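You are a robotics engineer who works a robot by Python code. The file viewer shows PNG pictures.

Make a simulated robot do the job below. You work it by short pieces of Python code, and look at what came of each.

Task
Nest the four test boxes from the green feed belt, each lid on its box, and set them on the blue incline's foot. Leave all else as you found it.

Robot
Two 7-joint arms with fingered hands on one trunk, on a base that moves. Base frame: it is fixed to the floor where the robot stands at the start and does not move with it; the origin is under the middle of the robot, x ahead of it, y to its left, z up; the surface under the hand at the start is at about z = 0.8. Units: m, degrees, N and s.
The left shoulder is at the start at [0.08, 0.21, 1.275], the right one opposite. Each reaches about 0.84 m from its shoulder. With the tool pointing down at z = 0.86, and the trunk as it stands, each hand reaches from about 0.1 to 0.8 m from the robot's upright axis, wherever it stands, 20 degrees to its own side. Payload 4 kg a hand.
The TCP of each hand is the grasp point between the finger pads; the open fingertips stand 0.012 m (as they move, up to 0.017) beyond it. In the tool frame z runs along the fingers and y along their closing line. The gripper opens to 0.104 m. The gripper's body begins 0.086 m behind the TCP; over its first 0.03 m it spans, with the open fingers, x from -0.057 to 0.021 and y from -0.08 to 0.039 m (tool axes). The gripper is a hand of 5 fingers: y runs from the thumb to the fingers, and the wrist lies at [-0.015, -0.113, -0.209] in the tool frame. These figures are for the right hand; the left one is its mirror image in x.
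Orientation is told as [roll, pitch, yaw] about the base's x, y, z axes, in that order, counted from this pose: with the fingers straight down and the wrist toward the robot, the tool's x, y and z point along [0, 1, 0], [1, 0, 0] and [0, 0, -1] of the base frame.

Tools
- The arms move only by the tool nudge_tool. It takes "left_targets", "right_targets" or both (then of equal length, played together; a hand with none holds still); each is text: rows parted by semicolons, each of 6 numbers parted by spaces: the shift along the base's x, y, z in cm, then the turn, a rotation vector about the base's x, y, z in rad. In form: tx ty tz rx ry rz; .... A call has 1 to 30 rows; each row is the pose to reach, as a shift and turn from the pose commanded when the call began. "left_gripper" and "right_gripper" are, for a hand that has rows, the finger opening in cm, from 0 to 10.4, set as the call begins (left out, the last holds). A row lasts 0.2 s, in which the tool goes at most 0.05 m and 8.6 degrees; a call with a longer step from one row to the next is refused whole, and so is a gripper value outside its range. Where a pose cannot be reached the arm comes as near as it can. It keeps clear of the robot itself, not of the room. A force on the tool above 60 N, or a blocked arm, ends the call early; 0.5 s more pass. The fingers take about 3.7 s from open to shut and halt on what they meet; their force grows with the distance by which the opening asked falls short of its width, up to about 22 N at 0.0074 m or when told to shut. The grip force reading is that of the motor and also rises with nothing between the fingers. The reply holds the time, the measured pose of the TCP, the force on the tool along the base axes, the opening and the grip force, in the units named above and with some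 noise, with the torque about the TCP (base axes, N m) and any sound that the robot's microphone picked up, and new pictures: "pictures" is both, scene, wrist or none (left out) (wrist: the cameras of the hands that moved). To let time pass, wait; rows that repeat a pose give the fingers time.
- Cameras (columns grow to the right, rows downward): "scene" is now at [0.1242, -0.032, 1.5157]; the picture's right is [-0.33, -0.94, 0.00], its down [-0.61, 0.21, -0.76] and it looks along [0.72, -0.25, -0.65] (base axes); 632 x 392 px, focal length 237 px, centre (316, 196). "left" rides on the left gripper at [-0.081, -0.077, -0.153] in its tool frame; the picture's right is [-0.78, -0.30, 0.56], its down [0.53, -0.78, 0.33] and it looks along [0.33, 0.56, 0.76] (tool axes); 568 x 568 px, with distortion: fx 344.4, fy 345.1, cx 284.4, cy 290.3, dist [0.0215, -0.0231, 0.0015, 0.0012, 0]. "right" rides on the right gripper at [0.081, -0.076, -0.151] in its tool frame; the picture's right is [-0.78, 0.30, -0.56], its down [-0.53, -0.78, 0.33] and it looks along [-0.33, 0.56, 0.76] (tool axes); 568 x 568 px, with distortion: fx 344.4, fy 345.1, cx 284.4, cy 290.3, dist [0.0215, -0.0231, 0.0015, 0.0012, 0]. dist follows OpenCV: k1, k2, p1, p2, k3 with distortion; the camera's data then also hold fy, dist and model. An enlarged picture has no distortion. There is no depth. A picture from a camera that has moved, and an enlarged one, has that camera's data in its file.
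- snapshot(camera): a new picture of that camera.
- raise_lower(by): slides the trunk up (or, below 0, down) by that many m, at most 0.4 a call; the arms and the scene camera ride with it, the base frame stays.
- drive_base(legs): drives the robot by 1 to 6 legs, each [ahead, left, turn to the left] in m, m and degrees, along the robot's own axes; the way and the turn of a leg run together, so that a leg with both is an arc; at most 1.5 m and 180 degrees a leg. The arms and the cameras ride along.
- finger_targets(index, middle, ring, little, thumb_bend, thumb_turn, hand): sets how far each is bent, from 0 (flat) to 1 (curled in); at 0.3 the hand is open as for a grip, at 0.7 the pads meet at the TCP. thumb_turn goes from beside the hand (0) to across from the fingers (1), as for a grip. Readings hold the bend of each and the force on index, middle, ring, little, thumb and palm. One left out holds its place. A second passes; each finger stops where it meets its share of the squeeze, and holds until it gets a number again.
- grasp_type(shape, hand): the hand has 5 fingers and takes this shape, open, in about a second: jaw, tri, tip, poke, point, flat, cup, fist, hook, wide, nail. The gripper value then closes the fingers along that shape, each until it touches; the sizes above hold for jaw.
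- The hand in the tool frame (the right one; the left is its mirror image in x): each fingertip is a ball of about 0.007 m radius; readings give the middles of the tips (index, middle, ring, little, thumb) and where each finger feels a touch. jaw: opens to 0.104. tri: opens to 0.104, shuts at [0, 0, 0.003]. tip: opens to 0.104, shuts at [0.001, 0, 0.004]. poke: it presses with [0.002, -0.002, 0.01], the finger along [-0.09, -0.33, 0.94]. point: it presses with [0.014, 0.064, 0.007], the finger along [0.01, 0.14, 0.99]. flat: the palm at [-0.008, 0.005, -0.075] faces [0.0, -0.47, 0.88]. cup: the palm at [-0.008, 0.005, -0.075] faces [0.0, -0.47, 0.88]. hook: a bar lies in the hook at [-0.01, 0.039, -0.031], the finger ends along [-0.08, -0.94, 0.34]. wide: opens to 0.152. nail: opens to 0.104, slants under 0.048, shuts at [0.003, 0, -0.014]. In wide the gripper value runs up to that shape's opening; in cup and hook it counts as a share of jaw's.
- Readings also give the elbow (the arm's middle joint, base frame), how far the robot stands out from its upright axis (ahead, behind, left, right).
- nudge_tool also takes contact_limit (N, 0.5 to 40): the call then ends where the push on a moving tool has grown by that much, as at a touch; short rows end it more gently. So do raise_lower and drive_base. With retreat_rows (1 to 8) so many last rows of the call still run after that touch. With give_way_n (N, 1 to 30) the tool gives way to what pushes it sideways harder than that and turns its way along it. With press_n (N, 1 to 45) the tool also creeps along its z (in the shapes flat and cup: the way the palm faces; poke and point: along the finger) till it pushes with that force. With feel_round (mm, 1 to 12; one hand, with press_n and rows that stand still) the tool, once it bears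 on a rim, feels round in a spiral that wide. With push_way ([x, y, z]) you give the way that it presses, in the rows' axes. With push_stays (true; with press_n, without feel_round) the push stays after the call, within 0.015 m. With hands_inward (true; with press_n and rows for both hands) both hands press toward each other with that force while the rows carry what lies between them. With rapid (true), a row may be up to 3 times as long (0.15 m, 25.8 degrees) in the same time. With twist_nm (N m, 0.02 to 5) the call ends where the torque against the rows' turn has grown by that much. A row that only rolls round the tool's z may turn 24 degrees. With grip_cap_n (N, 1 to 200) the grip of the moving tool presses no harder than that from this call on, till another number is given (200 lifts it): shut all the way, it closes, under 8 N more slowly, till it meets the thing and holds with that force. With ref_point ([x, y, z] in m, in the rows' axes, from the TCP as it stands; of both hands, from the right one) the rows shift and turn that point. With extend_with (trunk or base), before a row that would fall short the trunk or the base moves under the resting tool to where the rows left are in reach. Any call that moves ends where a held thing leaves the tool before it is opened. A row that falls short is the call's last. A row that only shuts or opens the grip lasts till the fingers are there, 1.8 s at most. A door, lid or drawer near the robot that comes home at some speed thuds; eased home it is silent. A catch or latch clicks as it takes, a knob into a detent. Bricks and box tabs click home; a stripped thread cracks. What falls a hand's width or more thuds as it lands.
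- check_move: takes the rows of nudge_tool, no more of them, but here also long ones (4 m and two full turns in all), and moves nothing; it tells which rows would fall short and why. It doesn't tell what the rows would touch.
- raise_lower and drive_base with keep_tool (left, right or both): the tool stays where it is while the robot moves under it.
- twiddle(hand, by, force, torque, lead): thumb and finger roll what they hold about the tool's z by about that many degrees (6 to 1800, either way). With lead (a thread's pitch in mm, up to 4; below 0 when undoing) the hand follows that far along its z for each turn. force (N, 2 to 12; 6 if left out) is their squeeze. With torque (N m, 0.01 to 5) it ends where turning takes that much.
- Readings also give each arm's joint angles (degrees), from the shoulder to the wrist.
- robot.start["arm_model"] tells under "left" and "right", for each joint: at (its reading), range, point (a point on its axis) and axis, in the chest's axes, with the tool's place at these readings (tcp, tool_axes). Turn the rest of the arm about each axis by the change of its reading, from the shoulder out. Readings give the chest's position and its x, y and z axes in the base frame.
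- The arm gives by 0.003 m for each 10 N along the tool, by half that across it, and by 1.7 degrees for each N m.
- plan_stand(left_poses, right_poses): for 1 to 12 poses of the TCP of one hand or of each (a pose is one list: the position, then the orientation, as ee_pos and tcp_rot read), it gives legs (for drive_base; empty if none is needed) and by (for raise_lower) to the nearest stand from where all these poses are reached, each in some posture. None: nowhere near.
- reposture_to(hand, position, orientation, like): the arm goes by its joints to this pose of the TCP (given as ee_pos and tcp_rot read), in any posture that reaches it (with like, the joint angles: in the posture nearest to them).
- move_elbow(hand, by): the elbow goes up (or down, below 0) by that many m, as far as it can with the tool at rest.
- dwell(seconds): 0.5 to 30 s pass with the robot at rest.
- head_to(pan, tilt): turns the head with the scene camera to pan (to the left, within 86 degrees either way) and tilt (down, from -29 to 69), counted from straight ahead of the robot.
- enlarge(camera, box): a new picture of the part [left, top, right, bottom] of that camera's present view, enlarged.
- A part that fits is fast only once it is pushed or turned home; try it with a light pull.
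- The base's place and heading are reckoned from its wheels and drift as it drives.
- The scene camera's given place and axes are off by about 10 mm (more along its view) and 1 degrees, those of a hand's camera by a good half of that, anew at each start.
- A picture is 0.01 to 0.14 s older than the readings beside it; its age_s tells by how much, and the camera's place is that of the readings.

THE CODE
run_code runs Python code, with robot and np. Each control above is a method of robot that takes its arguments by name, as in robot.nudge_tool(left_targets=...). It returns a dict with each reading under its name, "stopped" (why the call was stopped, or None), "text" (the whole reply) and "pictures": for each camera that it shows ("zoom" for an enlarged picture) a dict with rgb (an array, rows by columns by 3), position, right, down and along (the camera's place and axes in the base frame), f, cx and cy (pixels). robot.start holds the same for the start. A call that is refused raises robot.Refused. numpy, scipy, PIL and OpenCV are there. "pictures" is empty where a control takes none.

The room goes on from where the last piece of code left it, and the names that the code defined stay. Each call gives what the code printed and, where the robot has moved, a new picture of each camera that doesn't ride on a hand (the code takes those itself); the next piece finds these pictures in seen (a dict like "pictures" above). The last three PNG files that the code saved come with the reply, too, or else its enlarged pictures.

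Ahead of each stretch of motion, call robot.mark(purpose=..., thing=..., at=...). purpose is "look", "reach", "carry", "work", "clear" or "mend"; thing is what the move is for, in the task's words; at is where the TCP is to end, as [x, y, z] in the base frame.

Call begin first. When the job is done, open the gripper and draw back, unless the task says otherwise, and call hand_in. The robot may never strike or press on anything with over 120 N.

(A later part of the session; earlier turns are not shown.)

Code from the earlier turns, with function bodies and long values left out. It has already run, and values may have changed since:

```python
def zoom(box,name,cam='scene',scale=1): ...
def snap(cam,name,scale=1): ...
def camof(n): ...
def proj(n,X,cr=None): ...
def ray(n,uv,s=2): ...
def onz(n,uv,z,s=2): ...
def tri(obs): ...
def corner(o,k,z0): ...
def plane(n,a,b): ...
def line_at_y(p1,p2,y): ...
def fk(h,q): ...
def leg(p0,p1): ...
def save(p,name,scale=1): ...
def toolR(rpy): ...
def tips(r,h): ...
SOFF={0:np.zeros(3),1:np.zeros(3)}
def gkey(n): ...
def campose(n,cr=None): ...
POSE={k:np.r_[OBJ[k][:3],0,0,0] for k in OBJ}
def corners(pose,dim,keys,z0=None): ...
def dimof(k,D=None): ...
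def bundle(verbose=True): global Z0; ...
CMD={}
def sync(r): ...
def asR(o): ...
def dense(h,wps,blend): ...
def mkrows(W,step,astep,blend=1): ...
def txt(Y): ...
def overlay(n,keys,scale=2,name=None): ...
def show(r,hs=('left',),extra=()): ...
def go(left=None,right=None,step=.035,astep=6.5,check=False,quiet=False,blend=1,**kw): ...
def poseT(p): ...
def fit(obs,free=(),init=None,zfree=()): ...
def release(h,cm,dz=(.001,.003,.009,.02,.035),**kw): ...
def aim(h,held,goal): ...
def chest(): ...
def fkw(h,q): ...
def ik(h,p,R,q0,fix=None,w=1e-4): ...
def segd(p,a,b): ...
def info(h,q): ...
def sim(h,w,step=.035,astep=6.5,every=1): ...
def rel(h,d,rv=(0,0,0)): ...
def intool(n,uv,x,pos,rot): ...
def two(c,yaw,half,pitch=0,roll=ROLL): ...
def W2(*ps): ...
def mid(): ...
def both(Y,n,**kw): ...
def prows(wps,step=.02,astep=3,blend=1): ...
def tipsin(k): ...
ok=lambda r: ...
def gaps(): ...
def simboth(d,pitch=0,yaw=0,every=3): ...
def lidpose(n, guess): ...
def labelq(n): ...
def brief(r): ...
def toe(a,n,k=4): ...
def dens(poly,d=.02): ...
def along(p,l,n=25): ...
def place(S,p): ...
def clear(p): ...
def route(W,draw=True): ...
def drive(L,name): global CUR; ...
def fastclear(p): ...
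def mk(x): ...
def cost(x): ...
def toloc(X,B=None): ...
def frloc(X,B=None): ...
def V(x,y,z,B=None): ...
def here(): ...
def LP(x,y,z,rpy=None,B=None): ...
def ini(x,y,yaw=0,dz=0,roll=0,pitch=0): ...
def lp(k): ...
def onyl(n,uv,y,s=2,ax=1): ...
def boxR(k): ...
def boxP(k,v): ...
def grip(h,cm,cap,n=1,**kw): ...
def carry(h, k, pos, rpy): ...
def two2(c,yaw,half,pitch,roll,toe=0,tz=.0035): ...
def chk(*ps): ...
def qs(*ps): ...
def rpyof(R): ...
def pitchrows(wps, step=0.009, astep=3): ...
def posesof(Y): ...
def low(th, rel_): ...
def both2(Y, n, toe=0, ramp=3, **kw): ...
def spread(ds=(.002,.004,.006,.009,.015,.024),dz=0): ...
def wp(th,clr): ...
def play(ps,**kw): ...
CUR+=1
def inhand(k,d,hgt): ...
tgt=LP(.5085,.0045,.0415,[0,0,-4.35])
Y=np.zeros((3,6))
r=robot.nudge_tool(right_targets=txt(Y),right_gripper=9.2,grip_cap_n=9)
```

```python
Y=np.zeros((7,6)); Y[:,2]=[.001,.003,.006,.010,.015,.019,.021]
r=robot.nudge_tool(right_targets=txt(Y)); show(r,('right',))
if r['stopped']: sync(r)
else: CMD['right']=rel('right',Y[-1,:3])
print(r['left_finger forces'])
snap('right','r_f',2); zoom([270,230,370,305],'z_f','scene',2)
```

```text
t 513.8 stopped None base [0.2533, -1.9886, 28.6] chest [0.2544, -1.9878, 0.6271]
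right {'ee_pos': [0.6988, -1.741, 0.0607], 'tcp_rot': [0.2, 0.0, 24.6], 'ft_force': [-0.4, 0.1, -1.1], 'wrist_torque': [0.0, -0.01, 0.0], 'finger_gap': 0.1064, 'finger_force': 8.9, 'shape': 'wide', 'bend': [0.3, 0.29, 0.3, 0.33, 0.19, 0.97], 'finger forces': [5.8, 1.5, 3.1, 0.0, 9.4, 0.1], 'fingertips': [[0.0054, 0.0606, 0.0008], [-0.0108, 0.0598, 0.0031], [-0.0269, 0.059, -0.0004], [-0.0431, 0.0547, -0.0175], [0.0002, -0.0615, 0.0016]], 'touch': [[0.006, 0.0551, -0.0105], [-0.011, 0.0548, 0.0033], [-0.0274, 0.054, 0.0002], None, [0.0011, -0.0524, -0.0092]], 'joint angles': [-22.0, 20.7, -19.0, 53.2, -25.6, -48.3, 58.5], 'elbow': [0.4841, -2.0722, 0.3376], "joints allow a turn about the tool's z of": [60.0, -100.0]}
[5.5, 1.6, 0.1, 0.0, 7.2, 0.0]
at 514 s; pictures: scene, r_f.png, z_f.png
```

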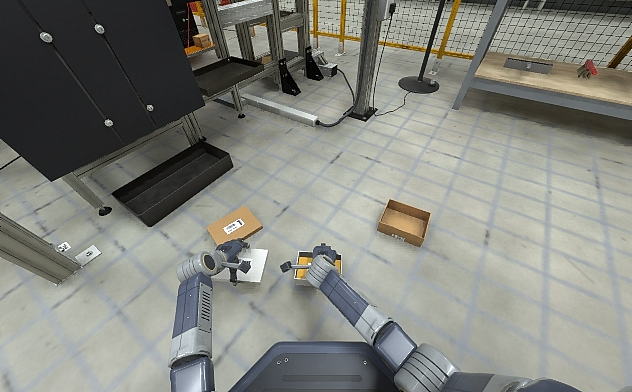

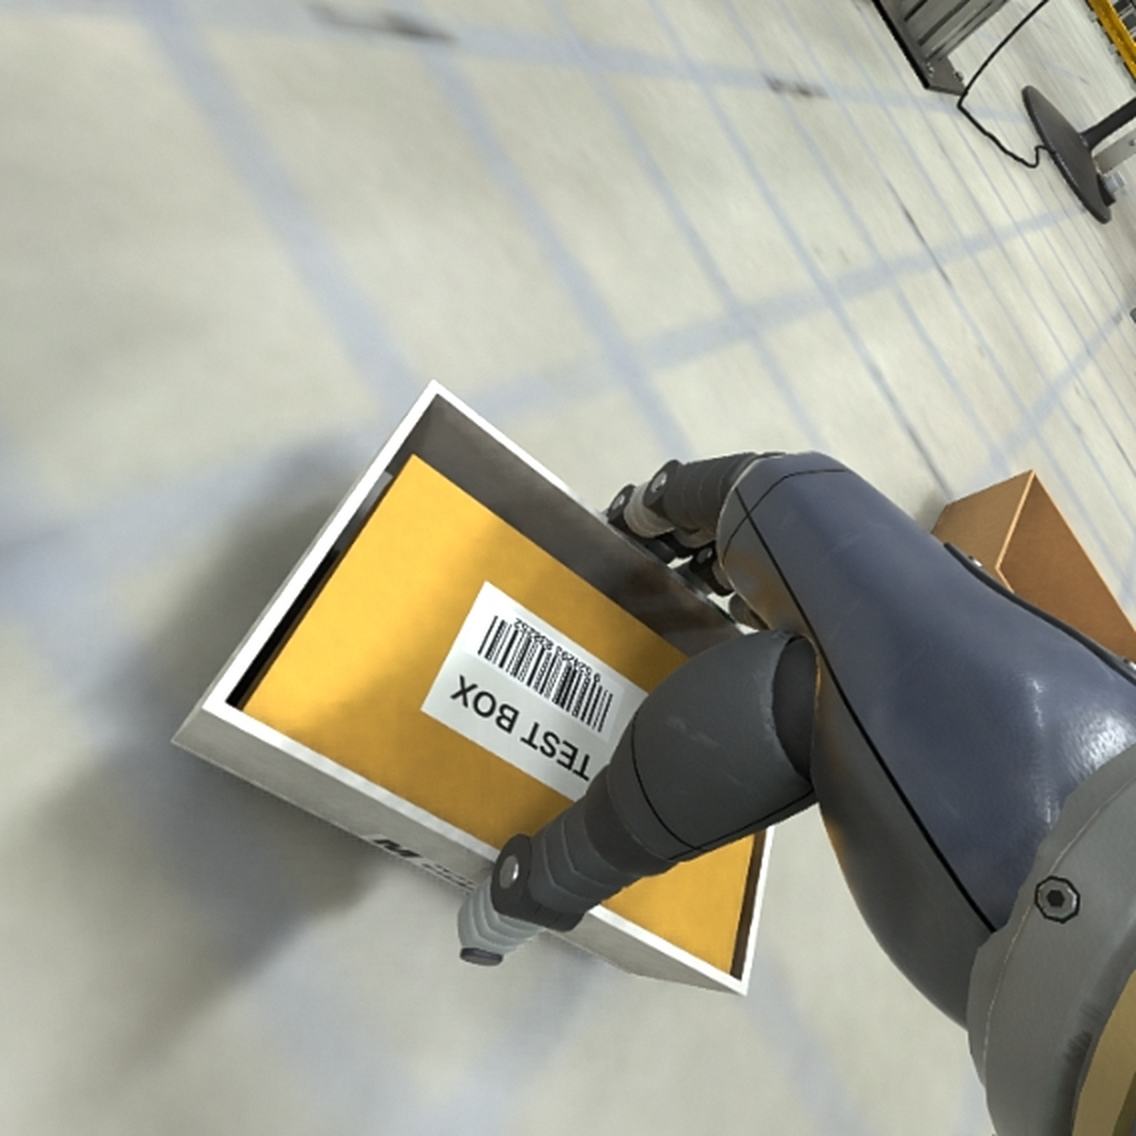

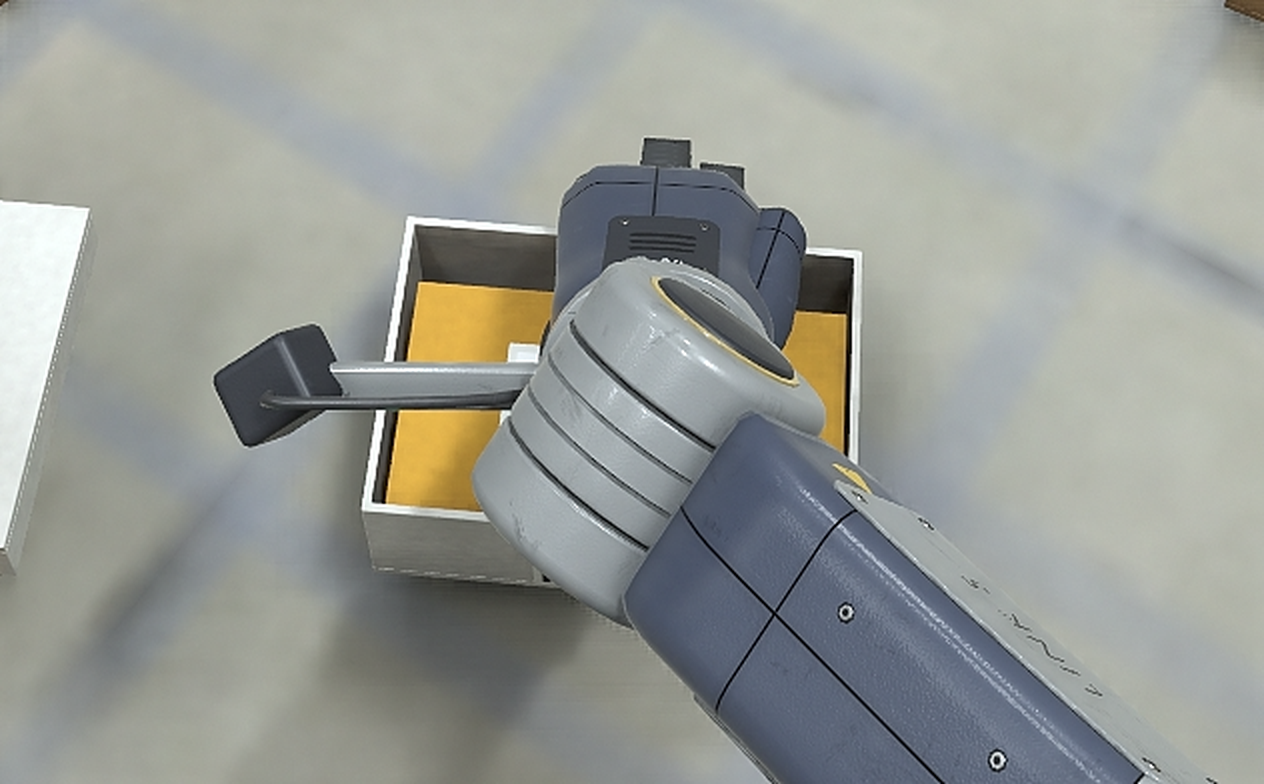

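```python
q=POSE['L_3']; hd=np.degrees(q[2])+4.2
B5=np.r_[q[:2]-V(.51,.004,0,[0,0,hd])[:2],hd]; l=leg(here(),B5); print(B5,l)
robot.mark(purpose='mend',thing='test box M',at=[q[0],q[1],.06])
r=go(right=[rel('right',[0,0,.064])],step=.012)
assert not r['stopped'] and r['right_finger forces'][4]>4
r=robot.drive_base(legs=[l]); CUR+=1; SOFF[CUR]=np.zeros(3); sync(r); show(r,('left','right'))
snap('right','r_g',2); zoom([270,225,370,305],'z_g','scene',2)
```

```text
[ 0.5507 -2.0056  5.8264] [0.2809, -0.1049, -22.77]
t 515.9 stopped None base [0.2533, -1.9887, 28.6] chest [0.2544, -1.9879, 0.6271]
right {'ee_pos': [0.6983, -1.74, 0.123], 'tcp_rot': [0.1, 0.0, 24.6], 'ft_force': [-0.5, 0.1, -2.1], 'wrist_torque': [-0.01, -0.02, -0.01], 'finger_gap': 0.109, 'finger_force': 8.9, 'shape': 'wide', 'bend': [0.31, 0.3, 0.31, 0.33, 0.34, 0.97], 'finger forces': [4.7, 1.5, 2.8, 0.0, 8.7, 0.1], 'fingertips': [[0.0054, 0.0606, 0.0008], [-0.0108, 0.0598, 0.0031], [-0.0269, 0.059, -0.0004], [-0.0431, 0.0547, -0.0175], [-0.0003, -0.0609, 0.0013]], 'touch': [[0.0066, 0.0541, -0.0109], [-0.0104, 0.0536, 0.0027], [-0.0272, 0.0536, -0.0006], None, [0.0007, -0.0525, -0.0102]], 'joint angles': [-20.8, 19.1, -18.3, 67.4, -21.9, -59.2, 50.5], 'elbow': [0.4816, -2.0798, 0.3386], "joints allow a turn about the tool's z of": [80.0, -130.0]}
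t 518.1 stopped None base [0.5511, -2.0054, 5.5] chest [0.5501, -2.0036, 0.6256]
left {'ee_pos': [1.0231, -1.687, 0.105], 'tcp_rot': [-1.6, -1.0, 0.9], 'ft_force': [0.7, -0.9, -1.2], 'wrist_torque': [0.01, 0.0, -0.04], 'finger_gap': 0.116, 'finger_force': 7.0, 'shape': 'wide', 'bend': [0.28, 0.28, 0.27, 0.33, 0.1, 0.97], 'finger forces': [5.6, 1.6, 0.0, 0.0, 7.2, 0.1], 'fingertips': [[-0.0058, 0.0631, -0.0003], [0.0107, 0.0629, 0.002], [0.0274, 0.0643, -0.003], [0.0426, 0.0551, -0.0175], [0.0004, -0.0646, -0.0024]], 'touch': [[-0.007, 0.057, -0.008], [0.0111, 0.0575, 0.0025], None, None, [-0.0003, -0.0595, -0.0079]], 'joint angles': [2.8, 7.5, 15.7, 76.3, 17.7, -49.7, -30.4], 'elbow': [0.6279, -1.7875, 0.3287]}
right {'ee_pos': [1.057, -1.9498, 0.1225], 'tcp_rot': [0.1, 0.1, 1.5], 'ft_force': [-0.6, -0.1, -1.4], 'wrist_torque': [-0.01, 0.01, -0.01], 'finger_gap': 0.109, 'finger_force': 9.6, 'shape': 'wide', 'bend': [0.31, 0.3, 0.31, 0.33, 0.34, 0.97], 'finger forces': [4.6, 1.3, 3.1, 0.1, 8.8, 0.0], 'fingertips': [[0.0054, 0.0606, 0.0008], [-0.0108, 0.0598, 0.0031], [-0.0269, 0.059, -0.0004], [-0.0431, 0.0547, -0.0175], [-0.0003, -0.0609, 0.0013]], 'touch': [[0.0063, 0.0542, -0.0112], [-0.0118, 0.0545, 0.0025], [-0.0266, 0.0536, -0.0006], None, [0.0017, -0.0523, -0.0105]], 'joint angles': [-20.8, 19.1, -18.3, 67.3, -21.8, -59.2, 50.5], 'elbow': [0.7247, -2.176, 0.3343]}
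at 518 s; pictures: scene, r_g.png, z_g.png
```

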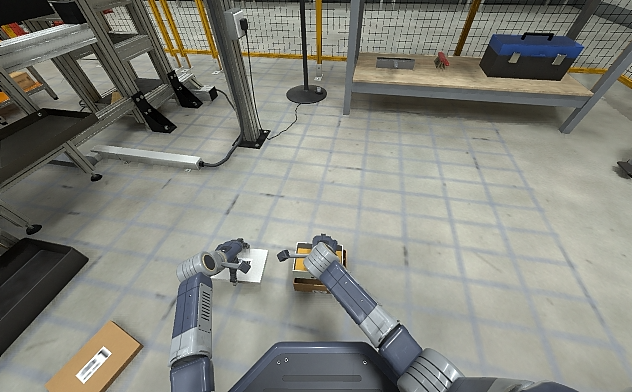

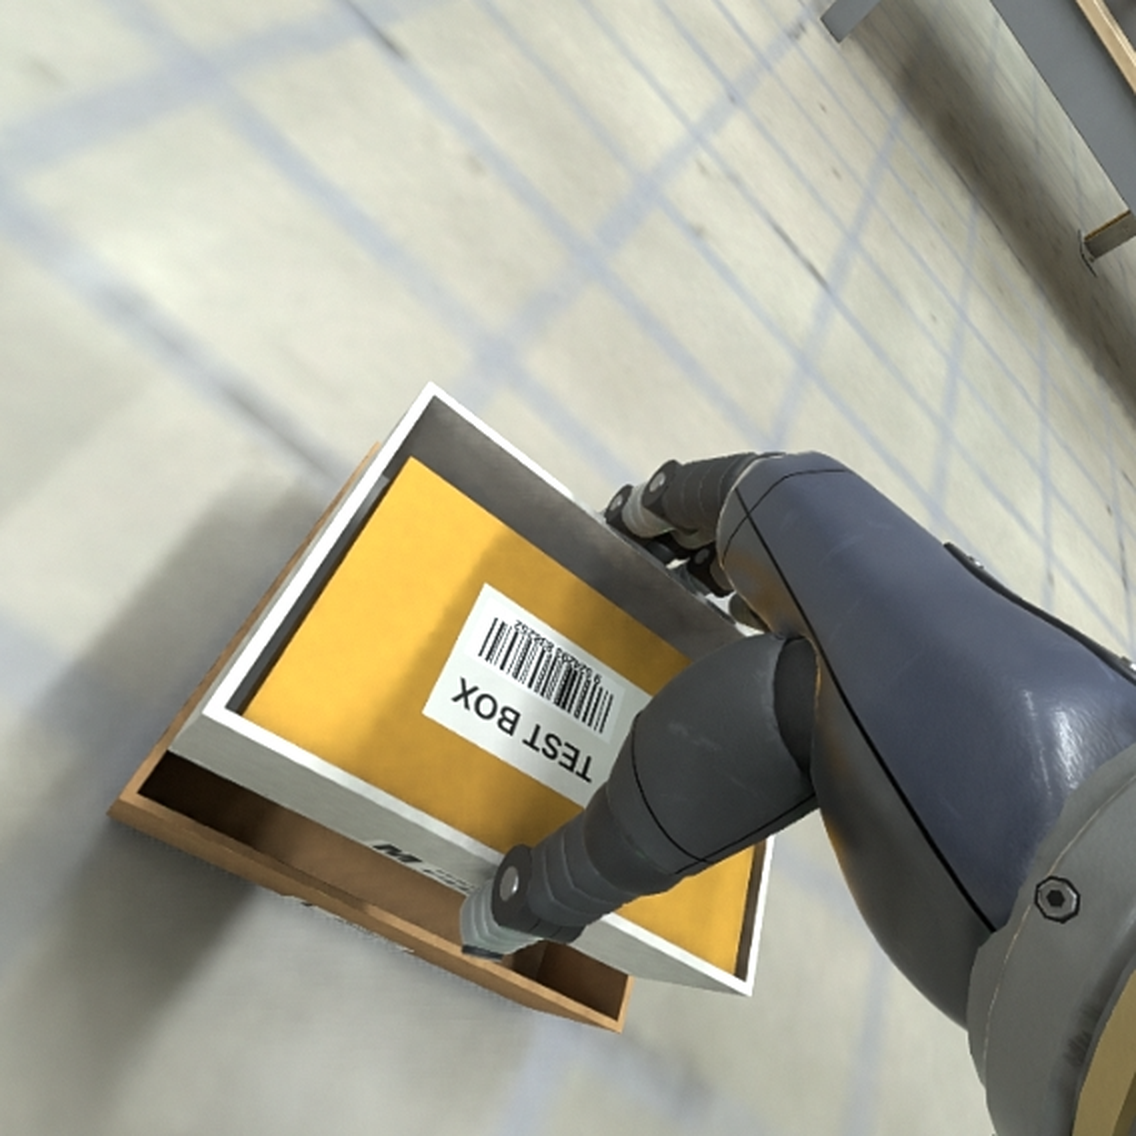

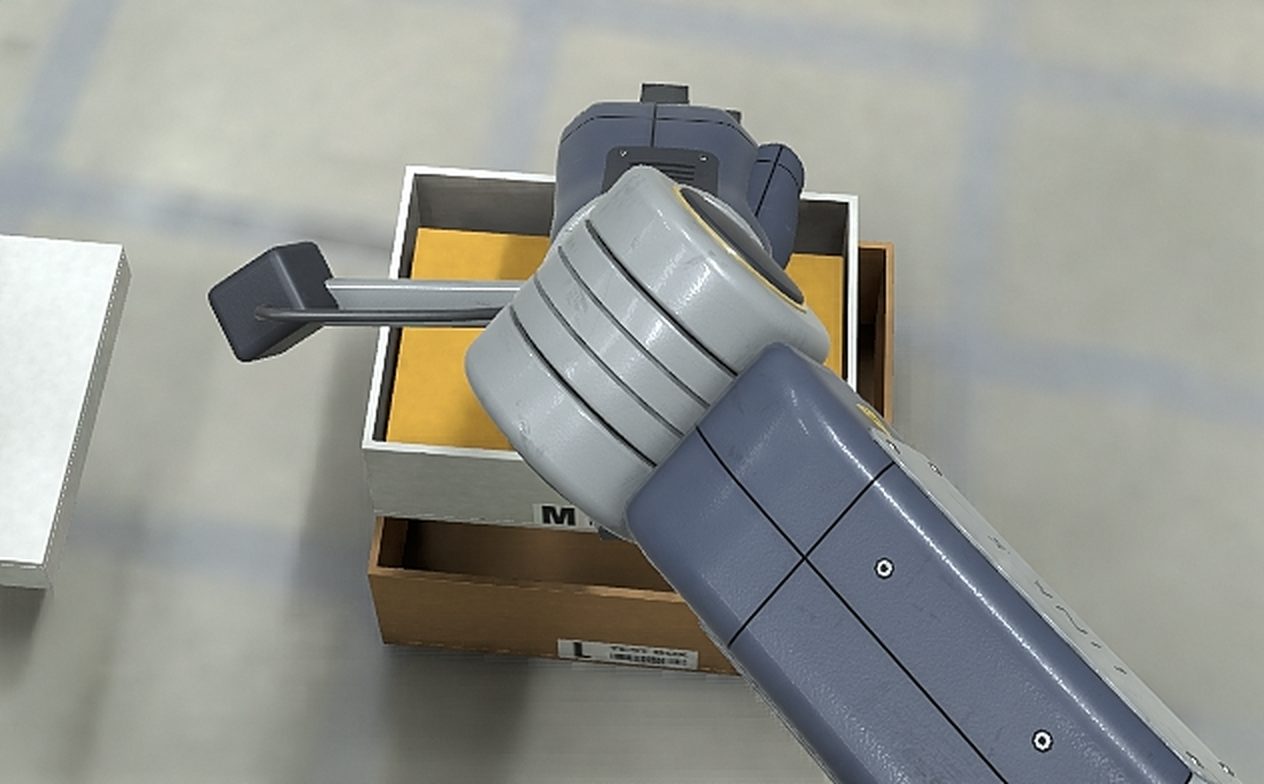

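```python
fit({'M_h':{'r_g':{'tFL':(430,381),'tNL':(203,712),'tNR':(752,996),'bNL':(168,749)},'z_g':{'tFL':(406,166),'tFR':(858,195),'tNL':(362,447),'bNL':(374,516)}},
     'L_4':{'r_g':{'tFL':(374,442),'tNL':(118,797),'tNR':(623,1034),'bNL':(107,812)},'z_g':{'tFR':(893,243),'tNL':(368,573),'bNL':(384,644)}}},free=['M_h'],init={'M_h':ini(.51,0,-4,.08),'L_4':ini(.51,0,-4)})
lp('M_h');lp('L_4')
Rl=boxR('L_4'); c=boxP('L_4',[0,0,0])
print(Rl.T@(boxP('M_h',[0,0,0])-c), Rl.T@(CMD['right'][0]-c), [ (Rl.T@(t-c)).round(4) for t in tips(r,'right')])
```

```text
[('M_h', 'r_g', 1.2), ('M_h', 'z_g', 2.0), ('L_4', 'r_g', 3.7), ('L_4', 'z_g', 1.6)]
M_h [ 1.0567 -1.9493  0.0808] rpy [0.26 0.91 0.84] sd [0.0008 0.0008 0.0006] [0.25 0.28 0.14]
L_4 [ 1.0621 -1.9572 -0.0001] rpy [-0.02  0.    0.26] sd [0.0008 0.0008 0.0002] [0.06 0.06 0.13]
M_h local [0.5086 0.0074 0.0808] roll,pitch,yaw [ 0.26  0.91 -4.66]
L_4 local [ 0.5133 -0.001  -0.0001] roll,pitch,yaw [-0.02  0.   -5.24]
[-0.0054  0.0079  0.0809] [-0.0051  0.0074  0.1226] [array([0.0554, 0.0141, 0.1217]), array([ 0.0549, -0.0021,  0.1194]), array([ 0.0545, -0.0182,  0.1229]), array([ 0.0506, -0.0345,  0.1399]), array([-0.0659,  0.0058,  0.1214])]
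at 518 s; pictures: none, as the robot has not moved
```

```python
c=boxP('L_4',[0,0,0]); yw=np.degrees(POSE['L_4'][2])
p1=carry('right','M_h',c+[0,0,.071],[0,0.3,yw]); p2=carry('right','M_h',c+[0,0,.036],[0,0.3,yw])
r=go(right=[p1,p2],step=.008,astep=2)
snap('right','r_h',2); zoom([280,240,370,310],'z_h','scene',2)
```

```text
t 520.3 stopped None base [0.5512, -2.0053, 5.5] chest [0.5503, -2.0035, 0.6256]
right {'ee_pos': [1.0611, -1.9572, 0.0773], 'tcp_rot': [0.0, -0.5, 1.1], 'ft_force': [-0.9, -0.3, -1.4], 'wrist_torque': [0.0, -0.05, -0.01], 'finger_gap': 0.1078, 'finger_force': 8.9, 'shape': 'wide', 'bend': [0.3, 0.3, 0.31, 0.33, 0.34, 0.97], 'finger forces': [4.6, 1.5, 3.0, 0.0, 8.8, 0.1], 'fingertips': [[0.005, 0.0612, 0.0013], [-0.0108, 0.0598, 0.0031], [-0.0265, 0.0591, 0.0011], [-0.0431, 0.0547, -0.0175], [-0.0003, -0.0609, 0.0013]], 'touch': [[0.0059, 0.0541, -0.01], [-0.0114, 0.0542, 0.0029], [-0.0272, 0.054, -0.0017], None, [0.0005, -0.0522, -0.0113]], 'joint angles': [-20.7, 19.6, -18.2, 57.7, -24.8, -50.6, 55.3], 'elbow': [0.7247, -2.1724, 0.3377], "joints allow a turn about the tool's z of": [60.0, -110.0]}
at 520 s; pictures: scene, r_h.png, z_h.png
```

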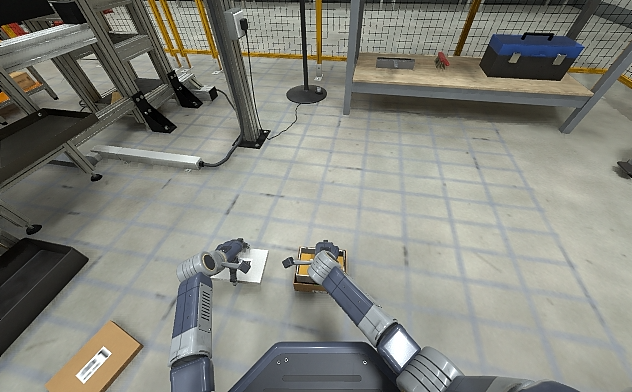

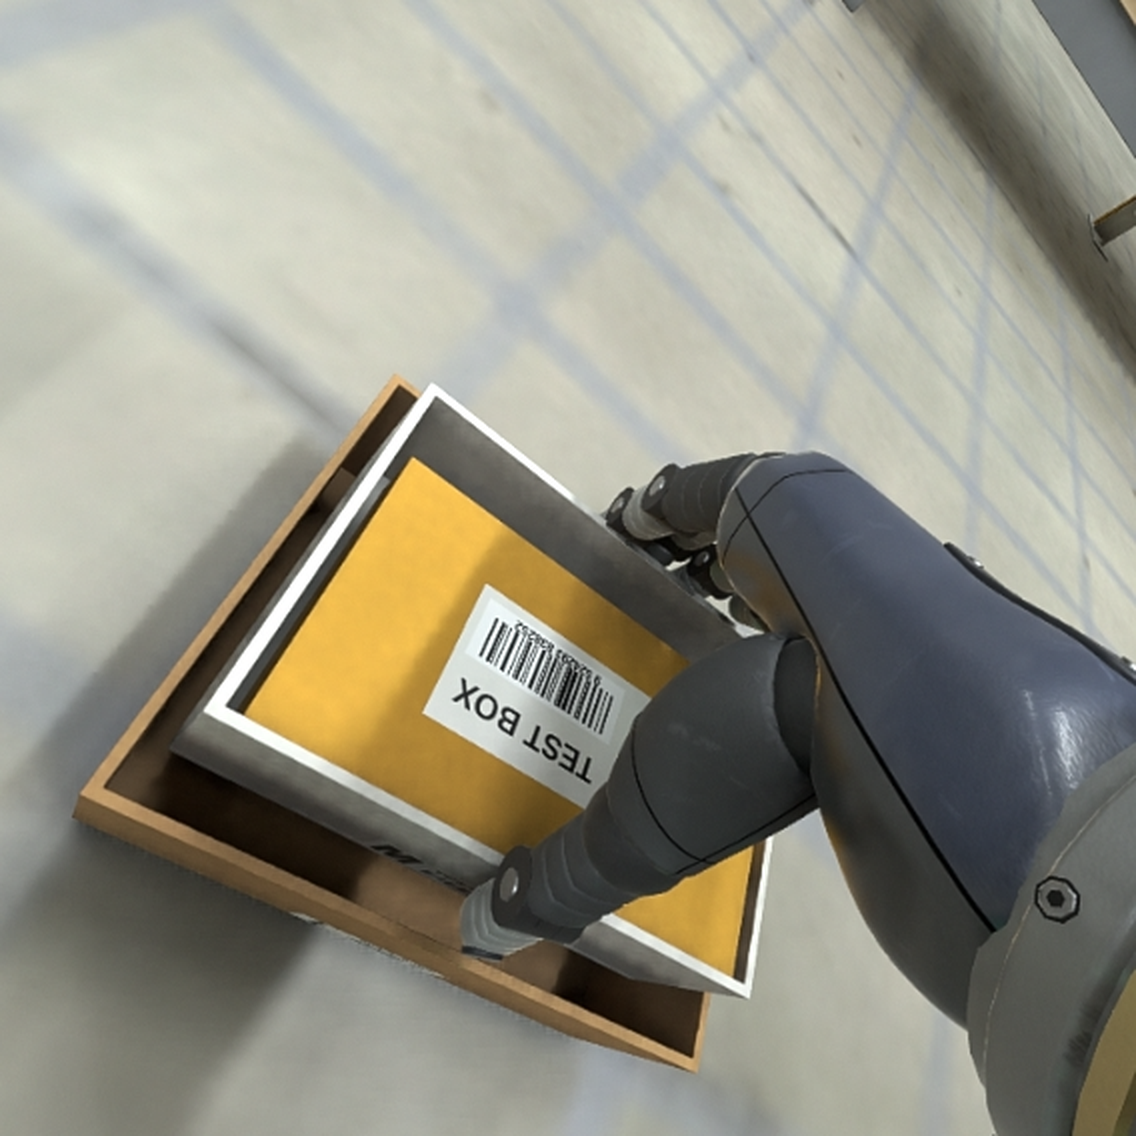

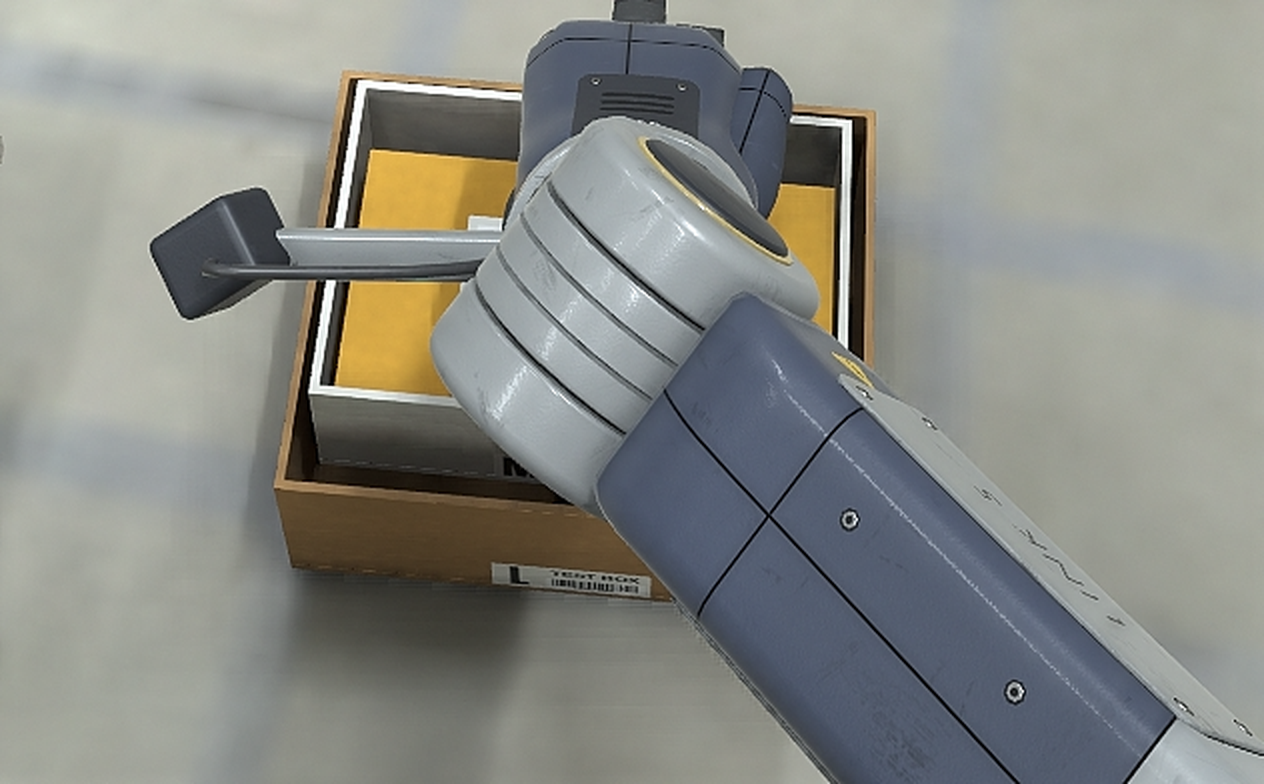

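```python
fit({'M_h':{'r_h':{'tFL':(432,382),'tNL':(203,710),'tNR':(749,998),'bNL':(170,748)},'z_h':{'tFL':(358,80),'tFR':(852,119),'tNL':(308,394)}},
     'L_4':{'r_h':{'tFL':(395,373),'tNL':(80,792),'tNR':(697,1073),'bNL':(73,816)},'z_h':{'tFL':(343,70),'tFR':(876,111),'tNL':(274,487),'bNL':(292,568)}}},free=['M_h'],init={'M_h':ini(.513,0,-5,.036)})
Rl=boxR('L_4'); c=boxP('L_4',[0,0,0]); yw=np.degrees(POSE['L_4'][2])
print(Rl.T@(boxP('M_h',[0,0,0])-c),Rl.T@(boxP('M_h',[0,0,.05])-c))
p=carry('right','M_h',c+Rl@[.0003,0,.014],[0,0.2,yw]); print(p[0]-CMD['right'][0])
assert np.linalg.norm((p[0]-CMD['right'][0])[:2])<.003
r=go(right=[(p[0]+[0,0,.016],p[1]),p],step=.004,astep=2,contact_limit=4)
snap('right','r_i',2)
```

```text
[('M_h', 'r_h', 1.6), ('M_h', 'z_h', 2.0), ('L_4', 'r_h', 1.6), ('L_4', 'z_h', 1.8)]
M_h [ 1.0624 -1.9579  0.0353] rpy [-0.07  0.15 -0.04] sd [0.0009 0.0009 0.0005] [0.28 0.28 0.14]
L_4 [ 1.0615 -1.9581 -0.0003] rpy [-0.03  0.01  0.15] sd [0.0009 0.0008 0.0002] [0.06 0.06 0.11]
[0.0009 0.0002 0.0355] [0.0011 0.0002 0.0855]
[-0.0006 -0.0002 -0.0215]
t 521.9 stopped stopped in row 6 (right hand): the force on the tool changed by as much as was asked; the commanded pose now lies on the row's line, as far along as the tool got base [0.5512, -2.0053, 5.5] chest [0.5502, -2.0035, 0.6256]
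right {'ee_pos': [1.0613, -1.9585, 0.0685], 'tcp_rot': [0.1, -0.4, 1.1], 'ft_force': [0.0, -0.5, 0.3], 'wrist_torque': [0.0, 0.09, 0.01], 'finger_gap': 0.1071, 'finger_force': 8.6, 'shape': 'wide', 'bend': [0.29, 0.3, 0.31, 0.33, 0.34, 0.97], 'finger forces': [4.3, 1.5, 2.8, 0.1, 9.9, 0.1], 'fingertips': [[0.0055, 0.0602, 0.0017], [-0.0106, 0.0594, 0.0027], [-0.0265, 0.0591, 0.0011], [-0.0431, 0.0547, -0.0175], [-0.0003, -0.0625, 0.0011]], 'touch': [[0.0071, 0.0536, -0.0097], [-0.0112, 0.054, 0.0033], [-0.0267, 0.0531, -0.0017], None, [0.001, -0.0548, -0.0085]], 'joint angles': [-20.9, 19.8, -18.1, 55.8, -25.3, -49.2, 56.3], 'elbow': [0.7297, -2.1716, 0.3391], "joints allow a turn about the tool's z of": [60.0, -110.0]}
stopped in row 6 (right hand) the force on the tool changed by as much as was asked; the commanded pose now lies on the row's line, as far along as the tool got
at 522 s; pictures: scene, r_i.png
```

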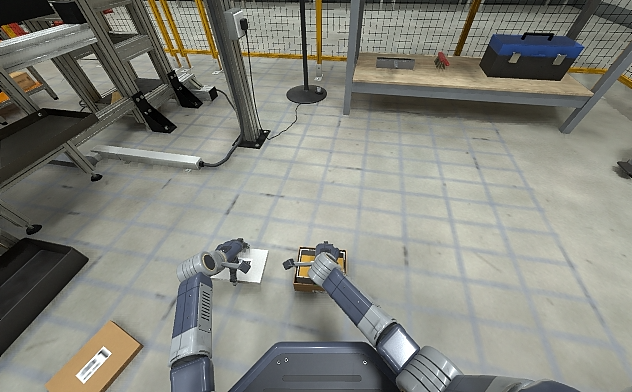

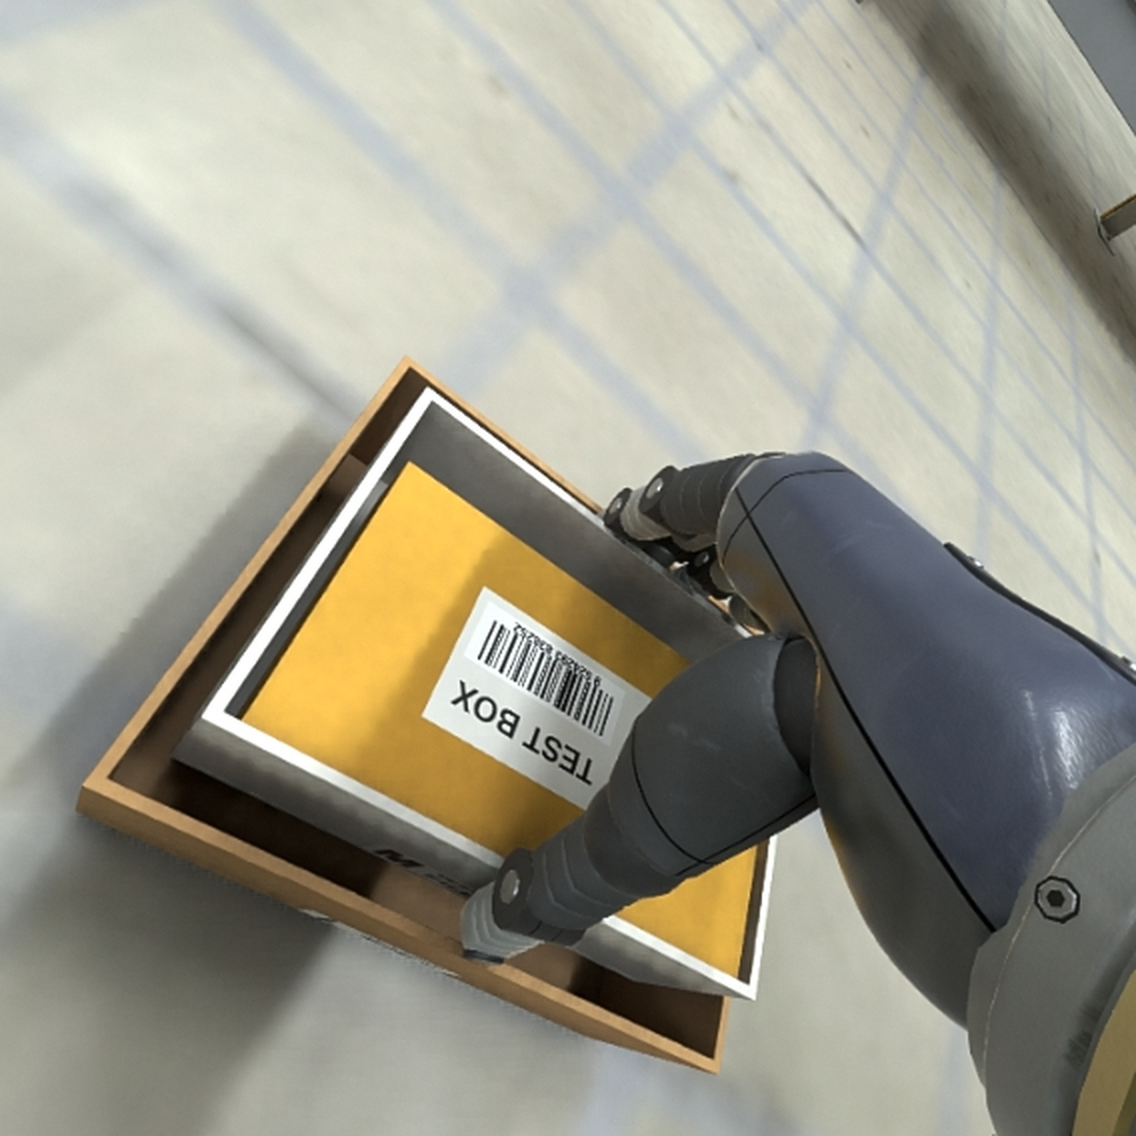

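```python
zoom([195,410,295,510],'r_zi','right',2); zoom([285,225,385,325],'r_zj','right',2)
```

```text
at 522 s; pictures: r_zi.png, r_zj.png
```

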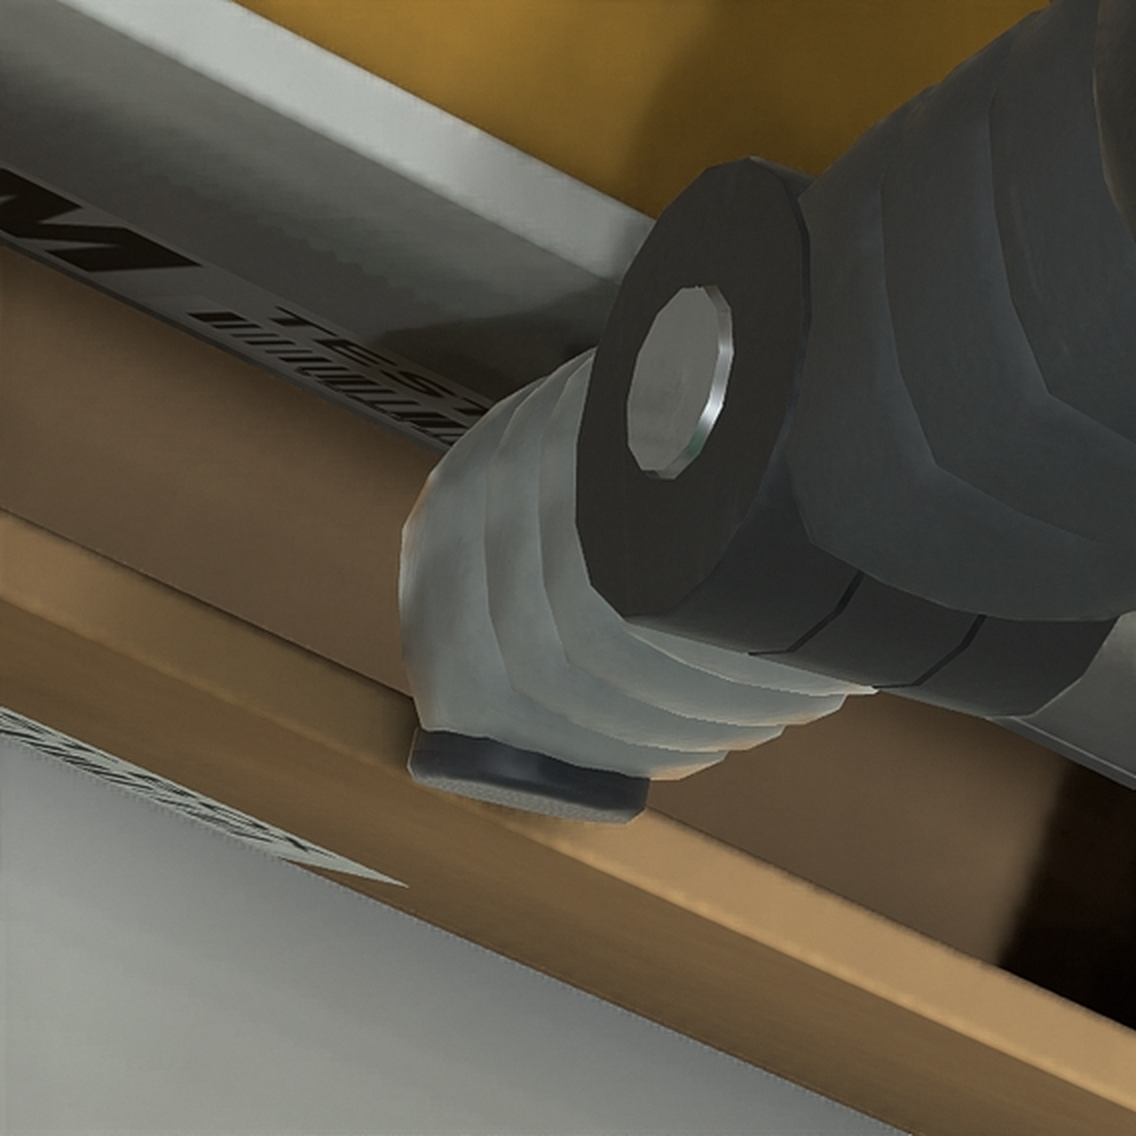

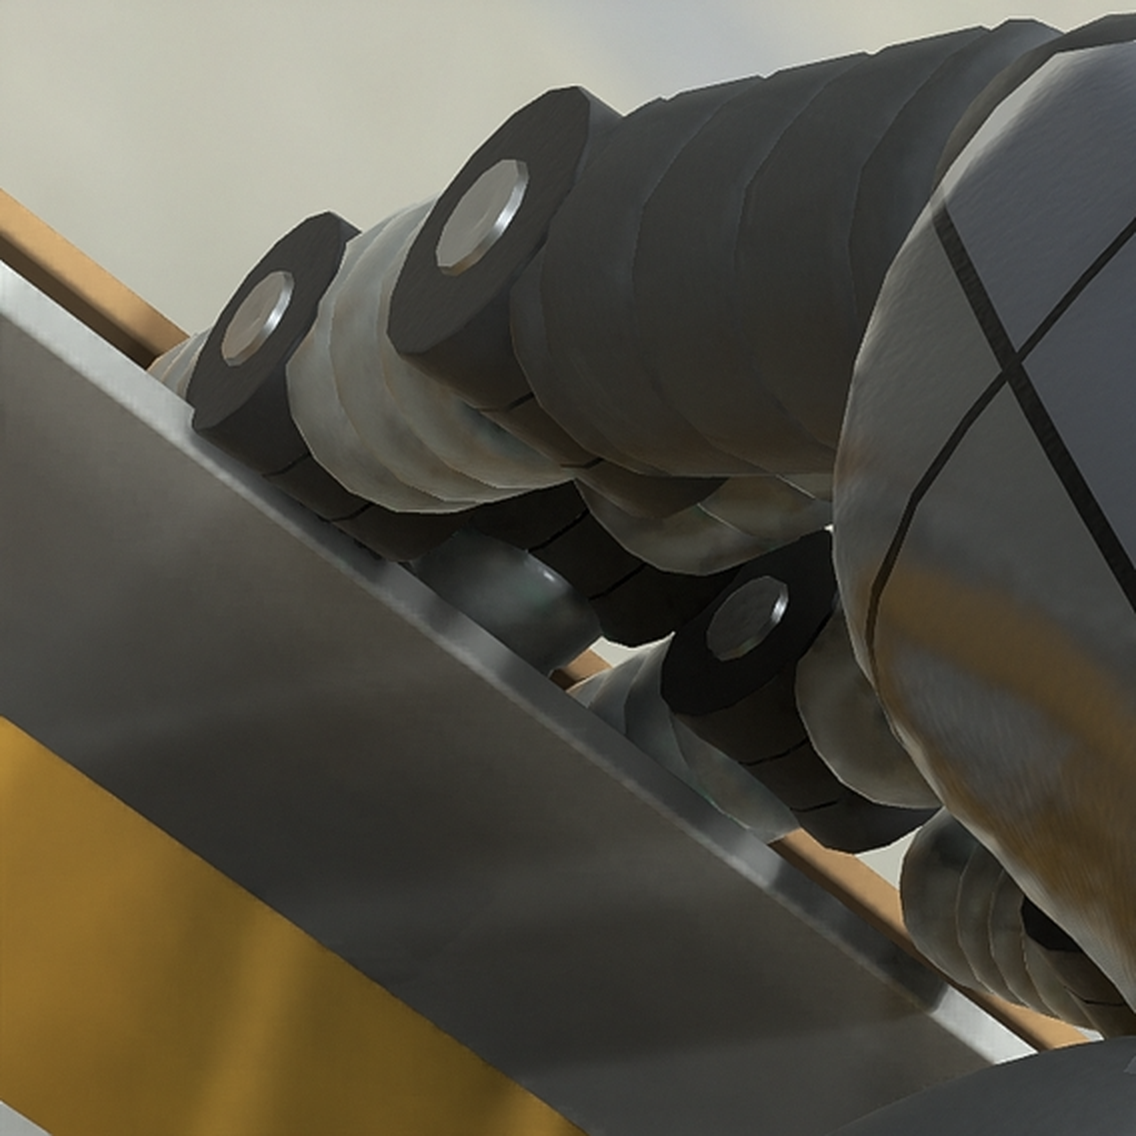

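```python
Rl=boxR('L_4'); d=lambda x,z:Rl@np.array([x,0,z])
w=[rel('right',d(.001,-.0005),Rl@[0,1.8,0]),rel('right',d(.0028,-.001),Rl@[0,1.8,0]),rel('right',d(.0024,-.006),Rl@[0,.6,0]),rel('right',d(.002,-.012),[0,0,0])]
r=go(right=w,step=.003,astep=1.2,blend=0,contact_limit=6)
snap('right','r_j',2)
```

```text
t 523.4 stopped stopped in row 5 (right hand): the force on the tool changed by as much as was asked; the commanded pose now lies on the row's line, as far along as the tool got base [0.5512, -2.0053, 5.5] chest [0.5502, -2.0036, 0.6256]
right {'ee_pos': [1.0637, -1.9583, 0.0678], 'tcp_rot': [0.1, 0.8, 1.0], 'ft_force': [-1.0, 0.5, 0.3], 'wrist_torque': [-0.02, 0.13, 0.02], 'finger_gap': 0.1071, 'finger_force': 8.9, 'shape': 'wide', 'bend': [0.3, 0.3, 0.31, 0.33, 0.34, 0.97], 'finger forces': [4.3, 1.2, 2.4, 0.0, 10.1, 0.1], 'fingertips': [[0.0055, 0.0602, 0.0017], [-0.0106, 0.0594, 0.0027], [-0.0276, 0.0588, 0.0001], [-0.0431, 0.0547, -0.0175], [-0.001, -0.0624, 0.0009]], 'touch': [[0.0076, 0.0523, -0.0097], [-0.0115, 0.0535, 0.0028], [-0.0273, 0.0535, -0.0025], None, [0.0013, -0.0569, -0.0072]], 'joint angles': [-20.8, 20.9, -17.8, 54.6, -23.6, -49.4, 54.9], 'elbow': [0.7332, -2.1717, 0.337], "joints allow a turn about the tool's z of": [60.0, -100.0]}
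stopped in row 5 (right hand) the force on the tool changed by as much as was asked; the commanded pose now lies on the row's line, as far along as the tool got
at 523 s; pictures: scene, r_j.png
```

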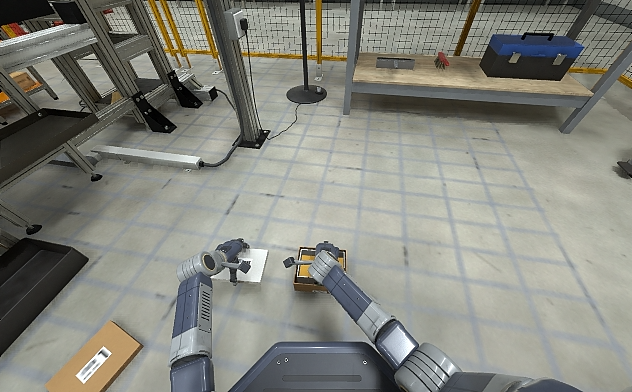

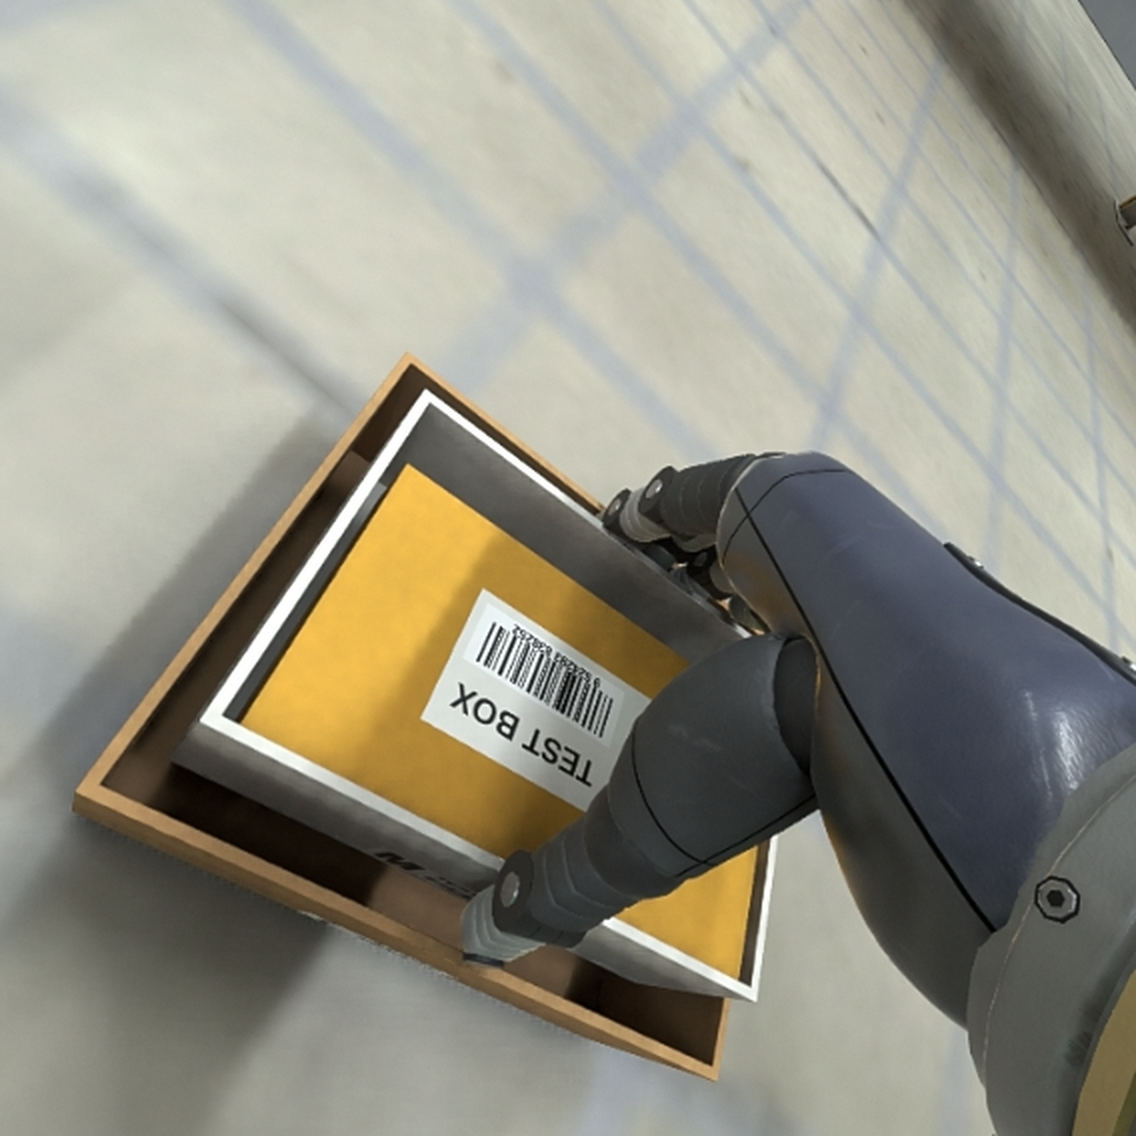

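```python
robot.mark(purpose='clear',thing='test box M',at=list(CMD['right'][0]+[0,0,.035]))
Y=np.array([np.r_[Rl@[-.0012,0,z],Rl@[0,-np.radians(1.6),0]] for z in (.002,.003,.005,.012,.024,.034)])
r=robot.nudge_tool(right_targets=txt(Y),right_gripper=11.6); show(r,('right',))
CMD['right']=(np.array(r['right_ee_pos']),toolR(r['right_tcp_rot']))
snap('right','r_k',2)
```

```text
t 525.1 stopped None base [0.5512, -2.0053, 5.5] chest [0.5502, -2.0036, 0.6256]
right {'ee_pos': [1.0611, -1.9584, 0.0991], 'tcp_rot': [-0.4, -1.6, 0.9], 'ft_force': [0.3, 0.1, -0.4], 'wrist_torque': [-0.04, -0.02, -0.02], 'finger_gap': 0.1176, 'finger_force': 0.1, 'shape': 'wide', 'bend': [0.28, 0.27, 0.26, 0.22, 0.1, 0.97], 'finger forces': [0.1, 0.0, 0.1, 0.0, 0.0, 0.1], 'fingertips': [[0.0054, 0.0642, -0.001], [-0.0107, 0.0653, 0.0013], [-0.0272, 0.0653, -0.0029], [-0.0428, 0.0624, -0.0223], [-0.0005, -0.0658, -0.002]], 'joint angles': [-20.6, 18.5, -18.0, 62.7, -25.3, -53.7, 53.8], 'elbow': [0.7197, -2.1783, 0.3367], "joints allow a turn about the tool's z of": [70.0, -120.0]}
at 525 s; pictures: scene, r_k.png
```

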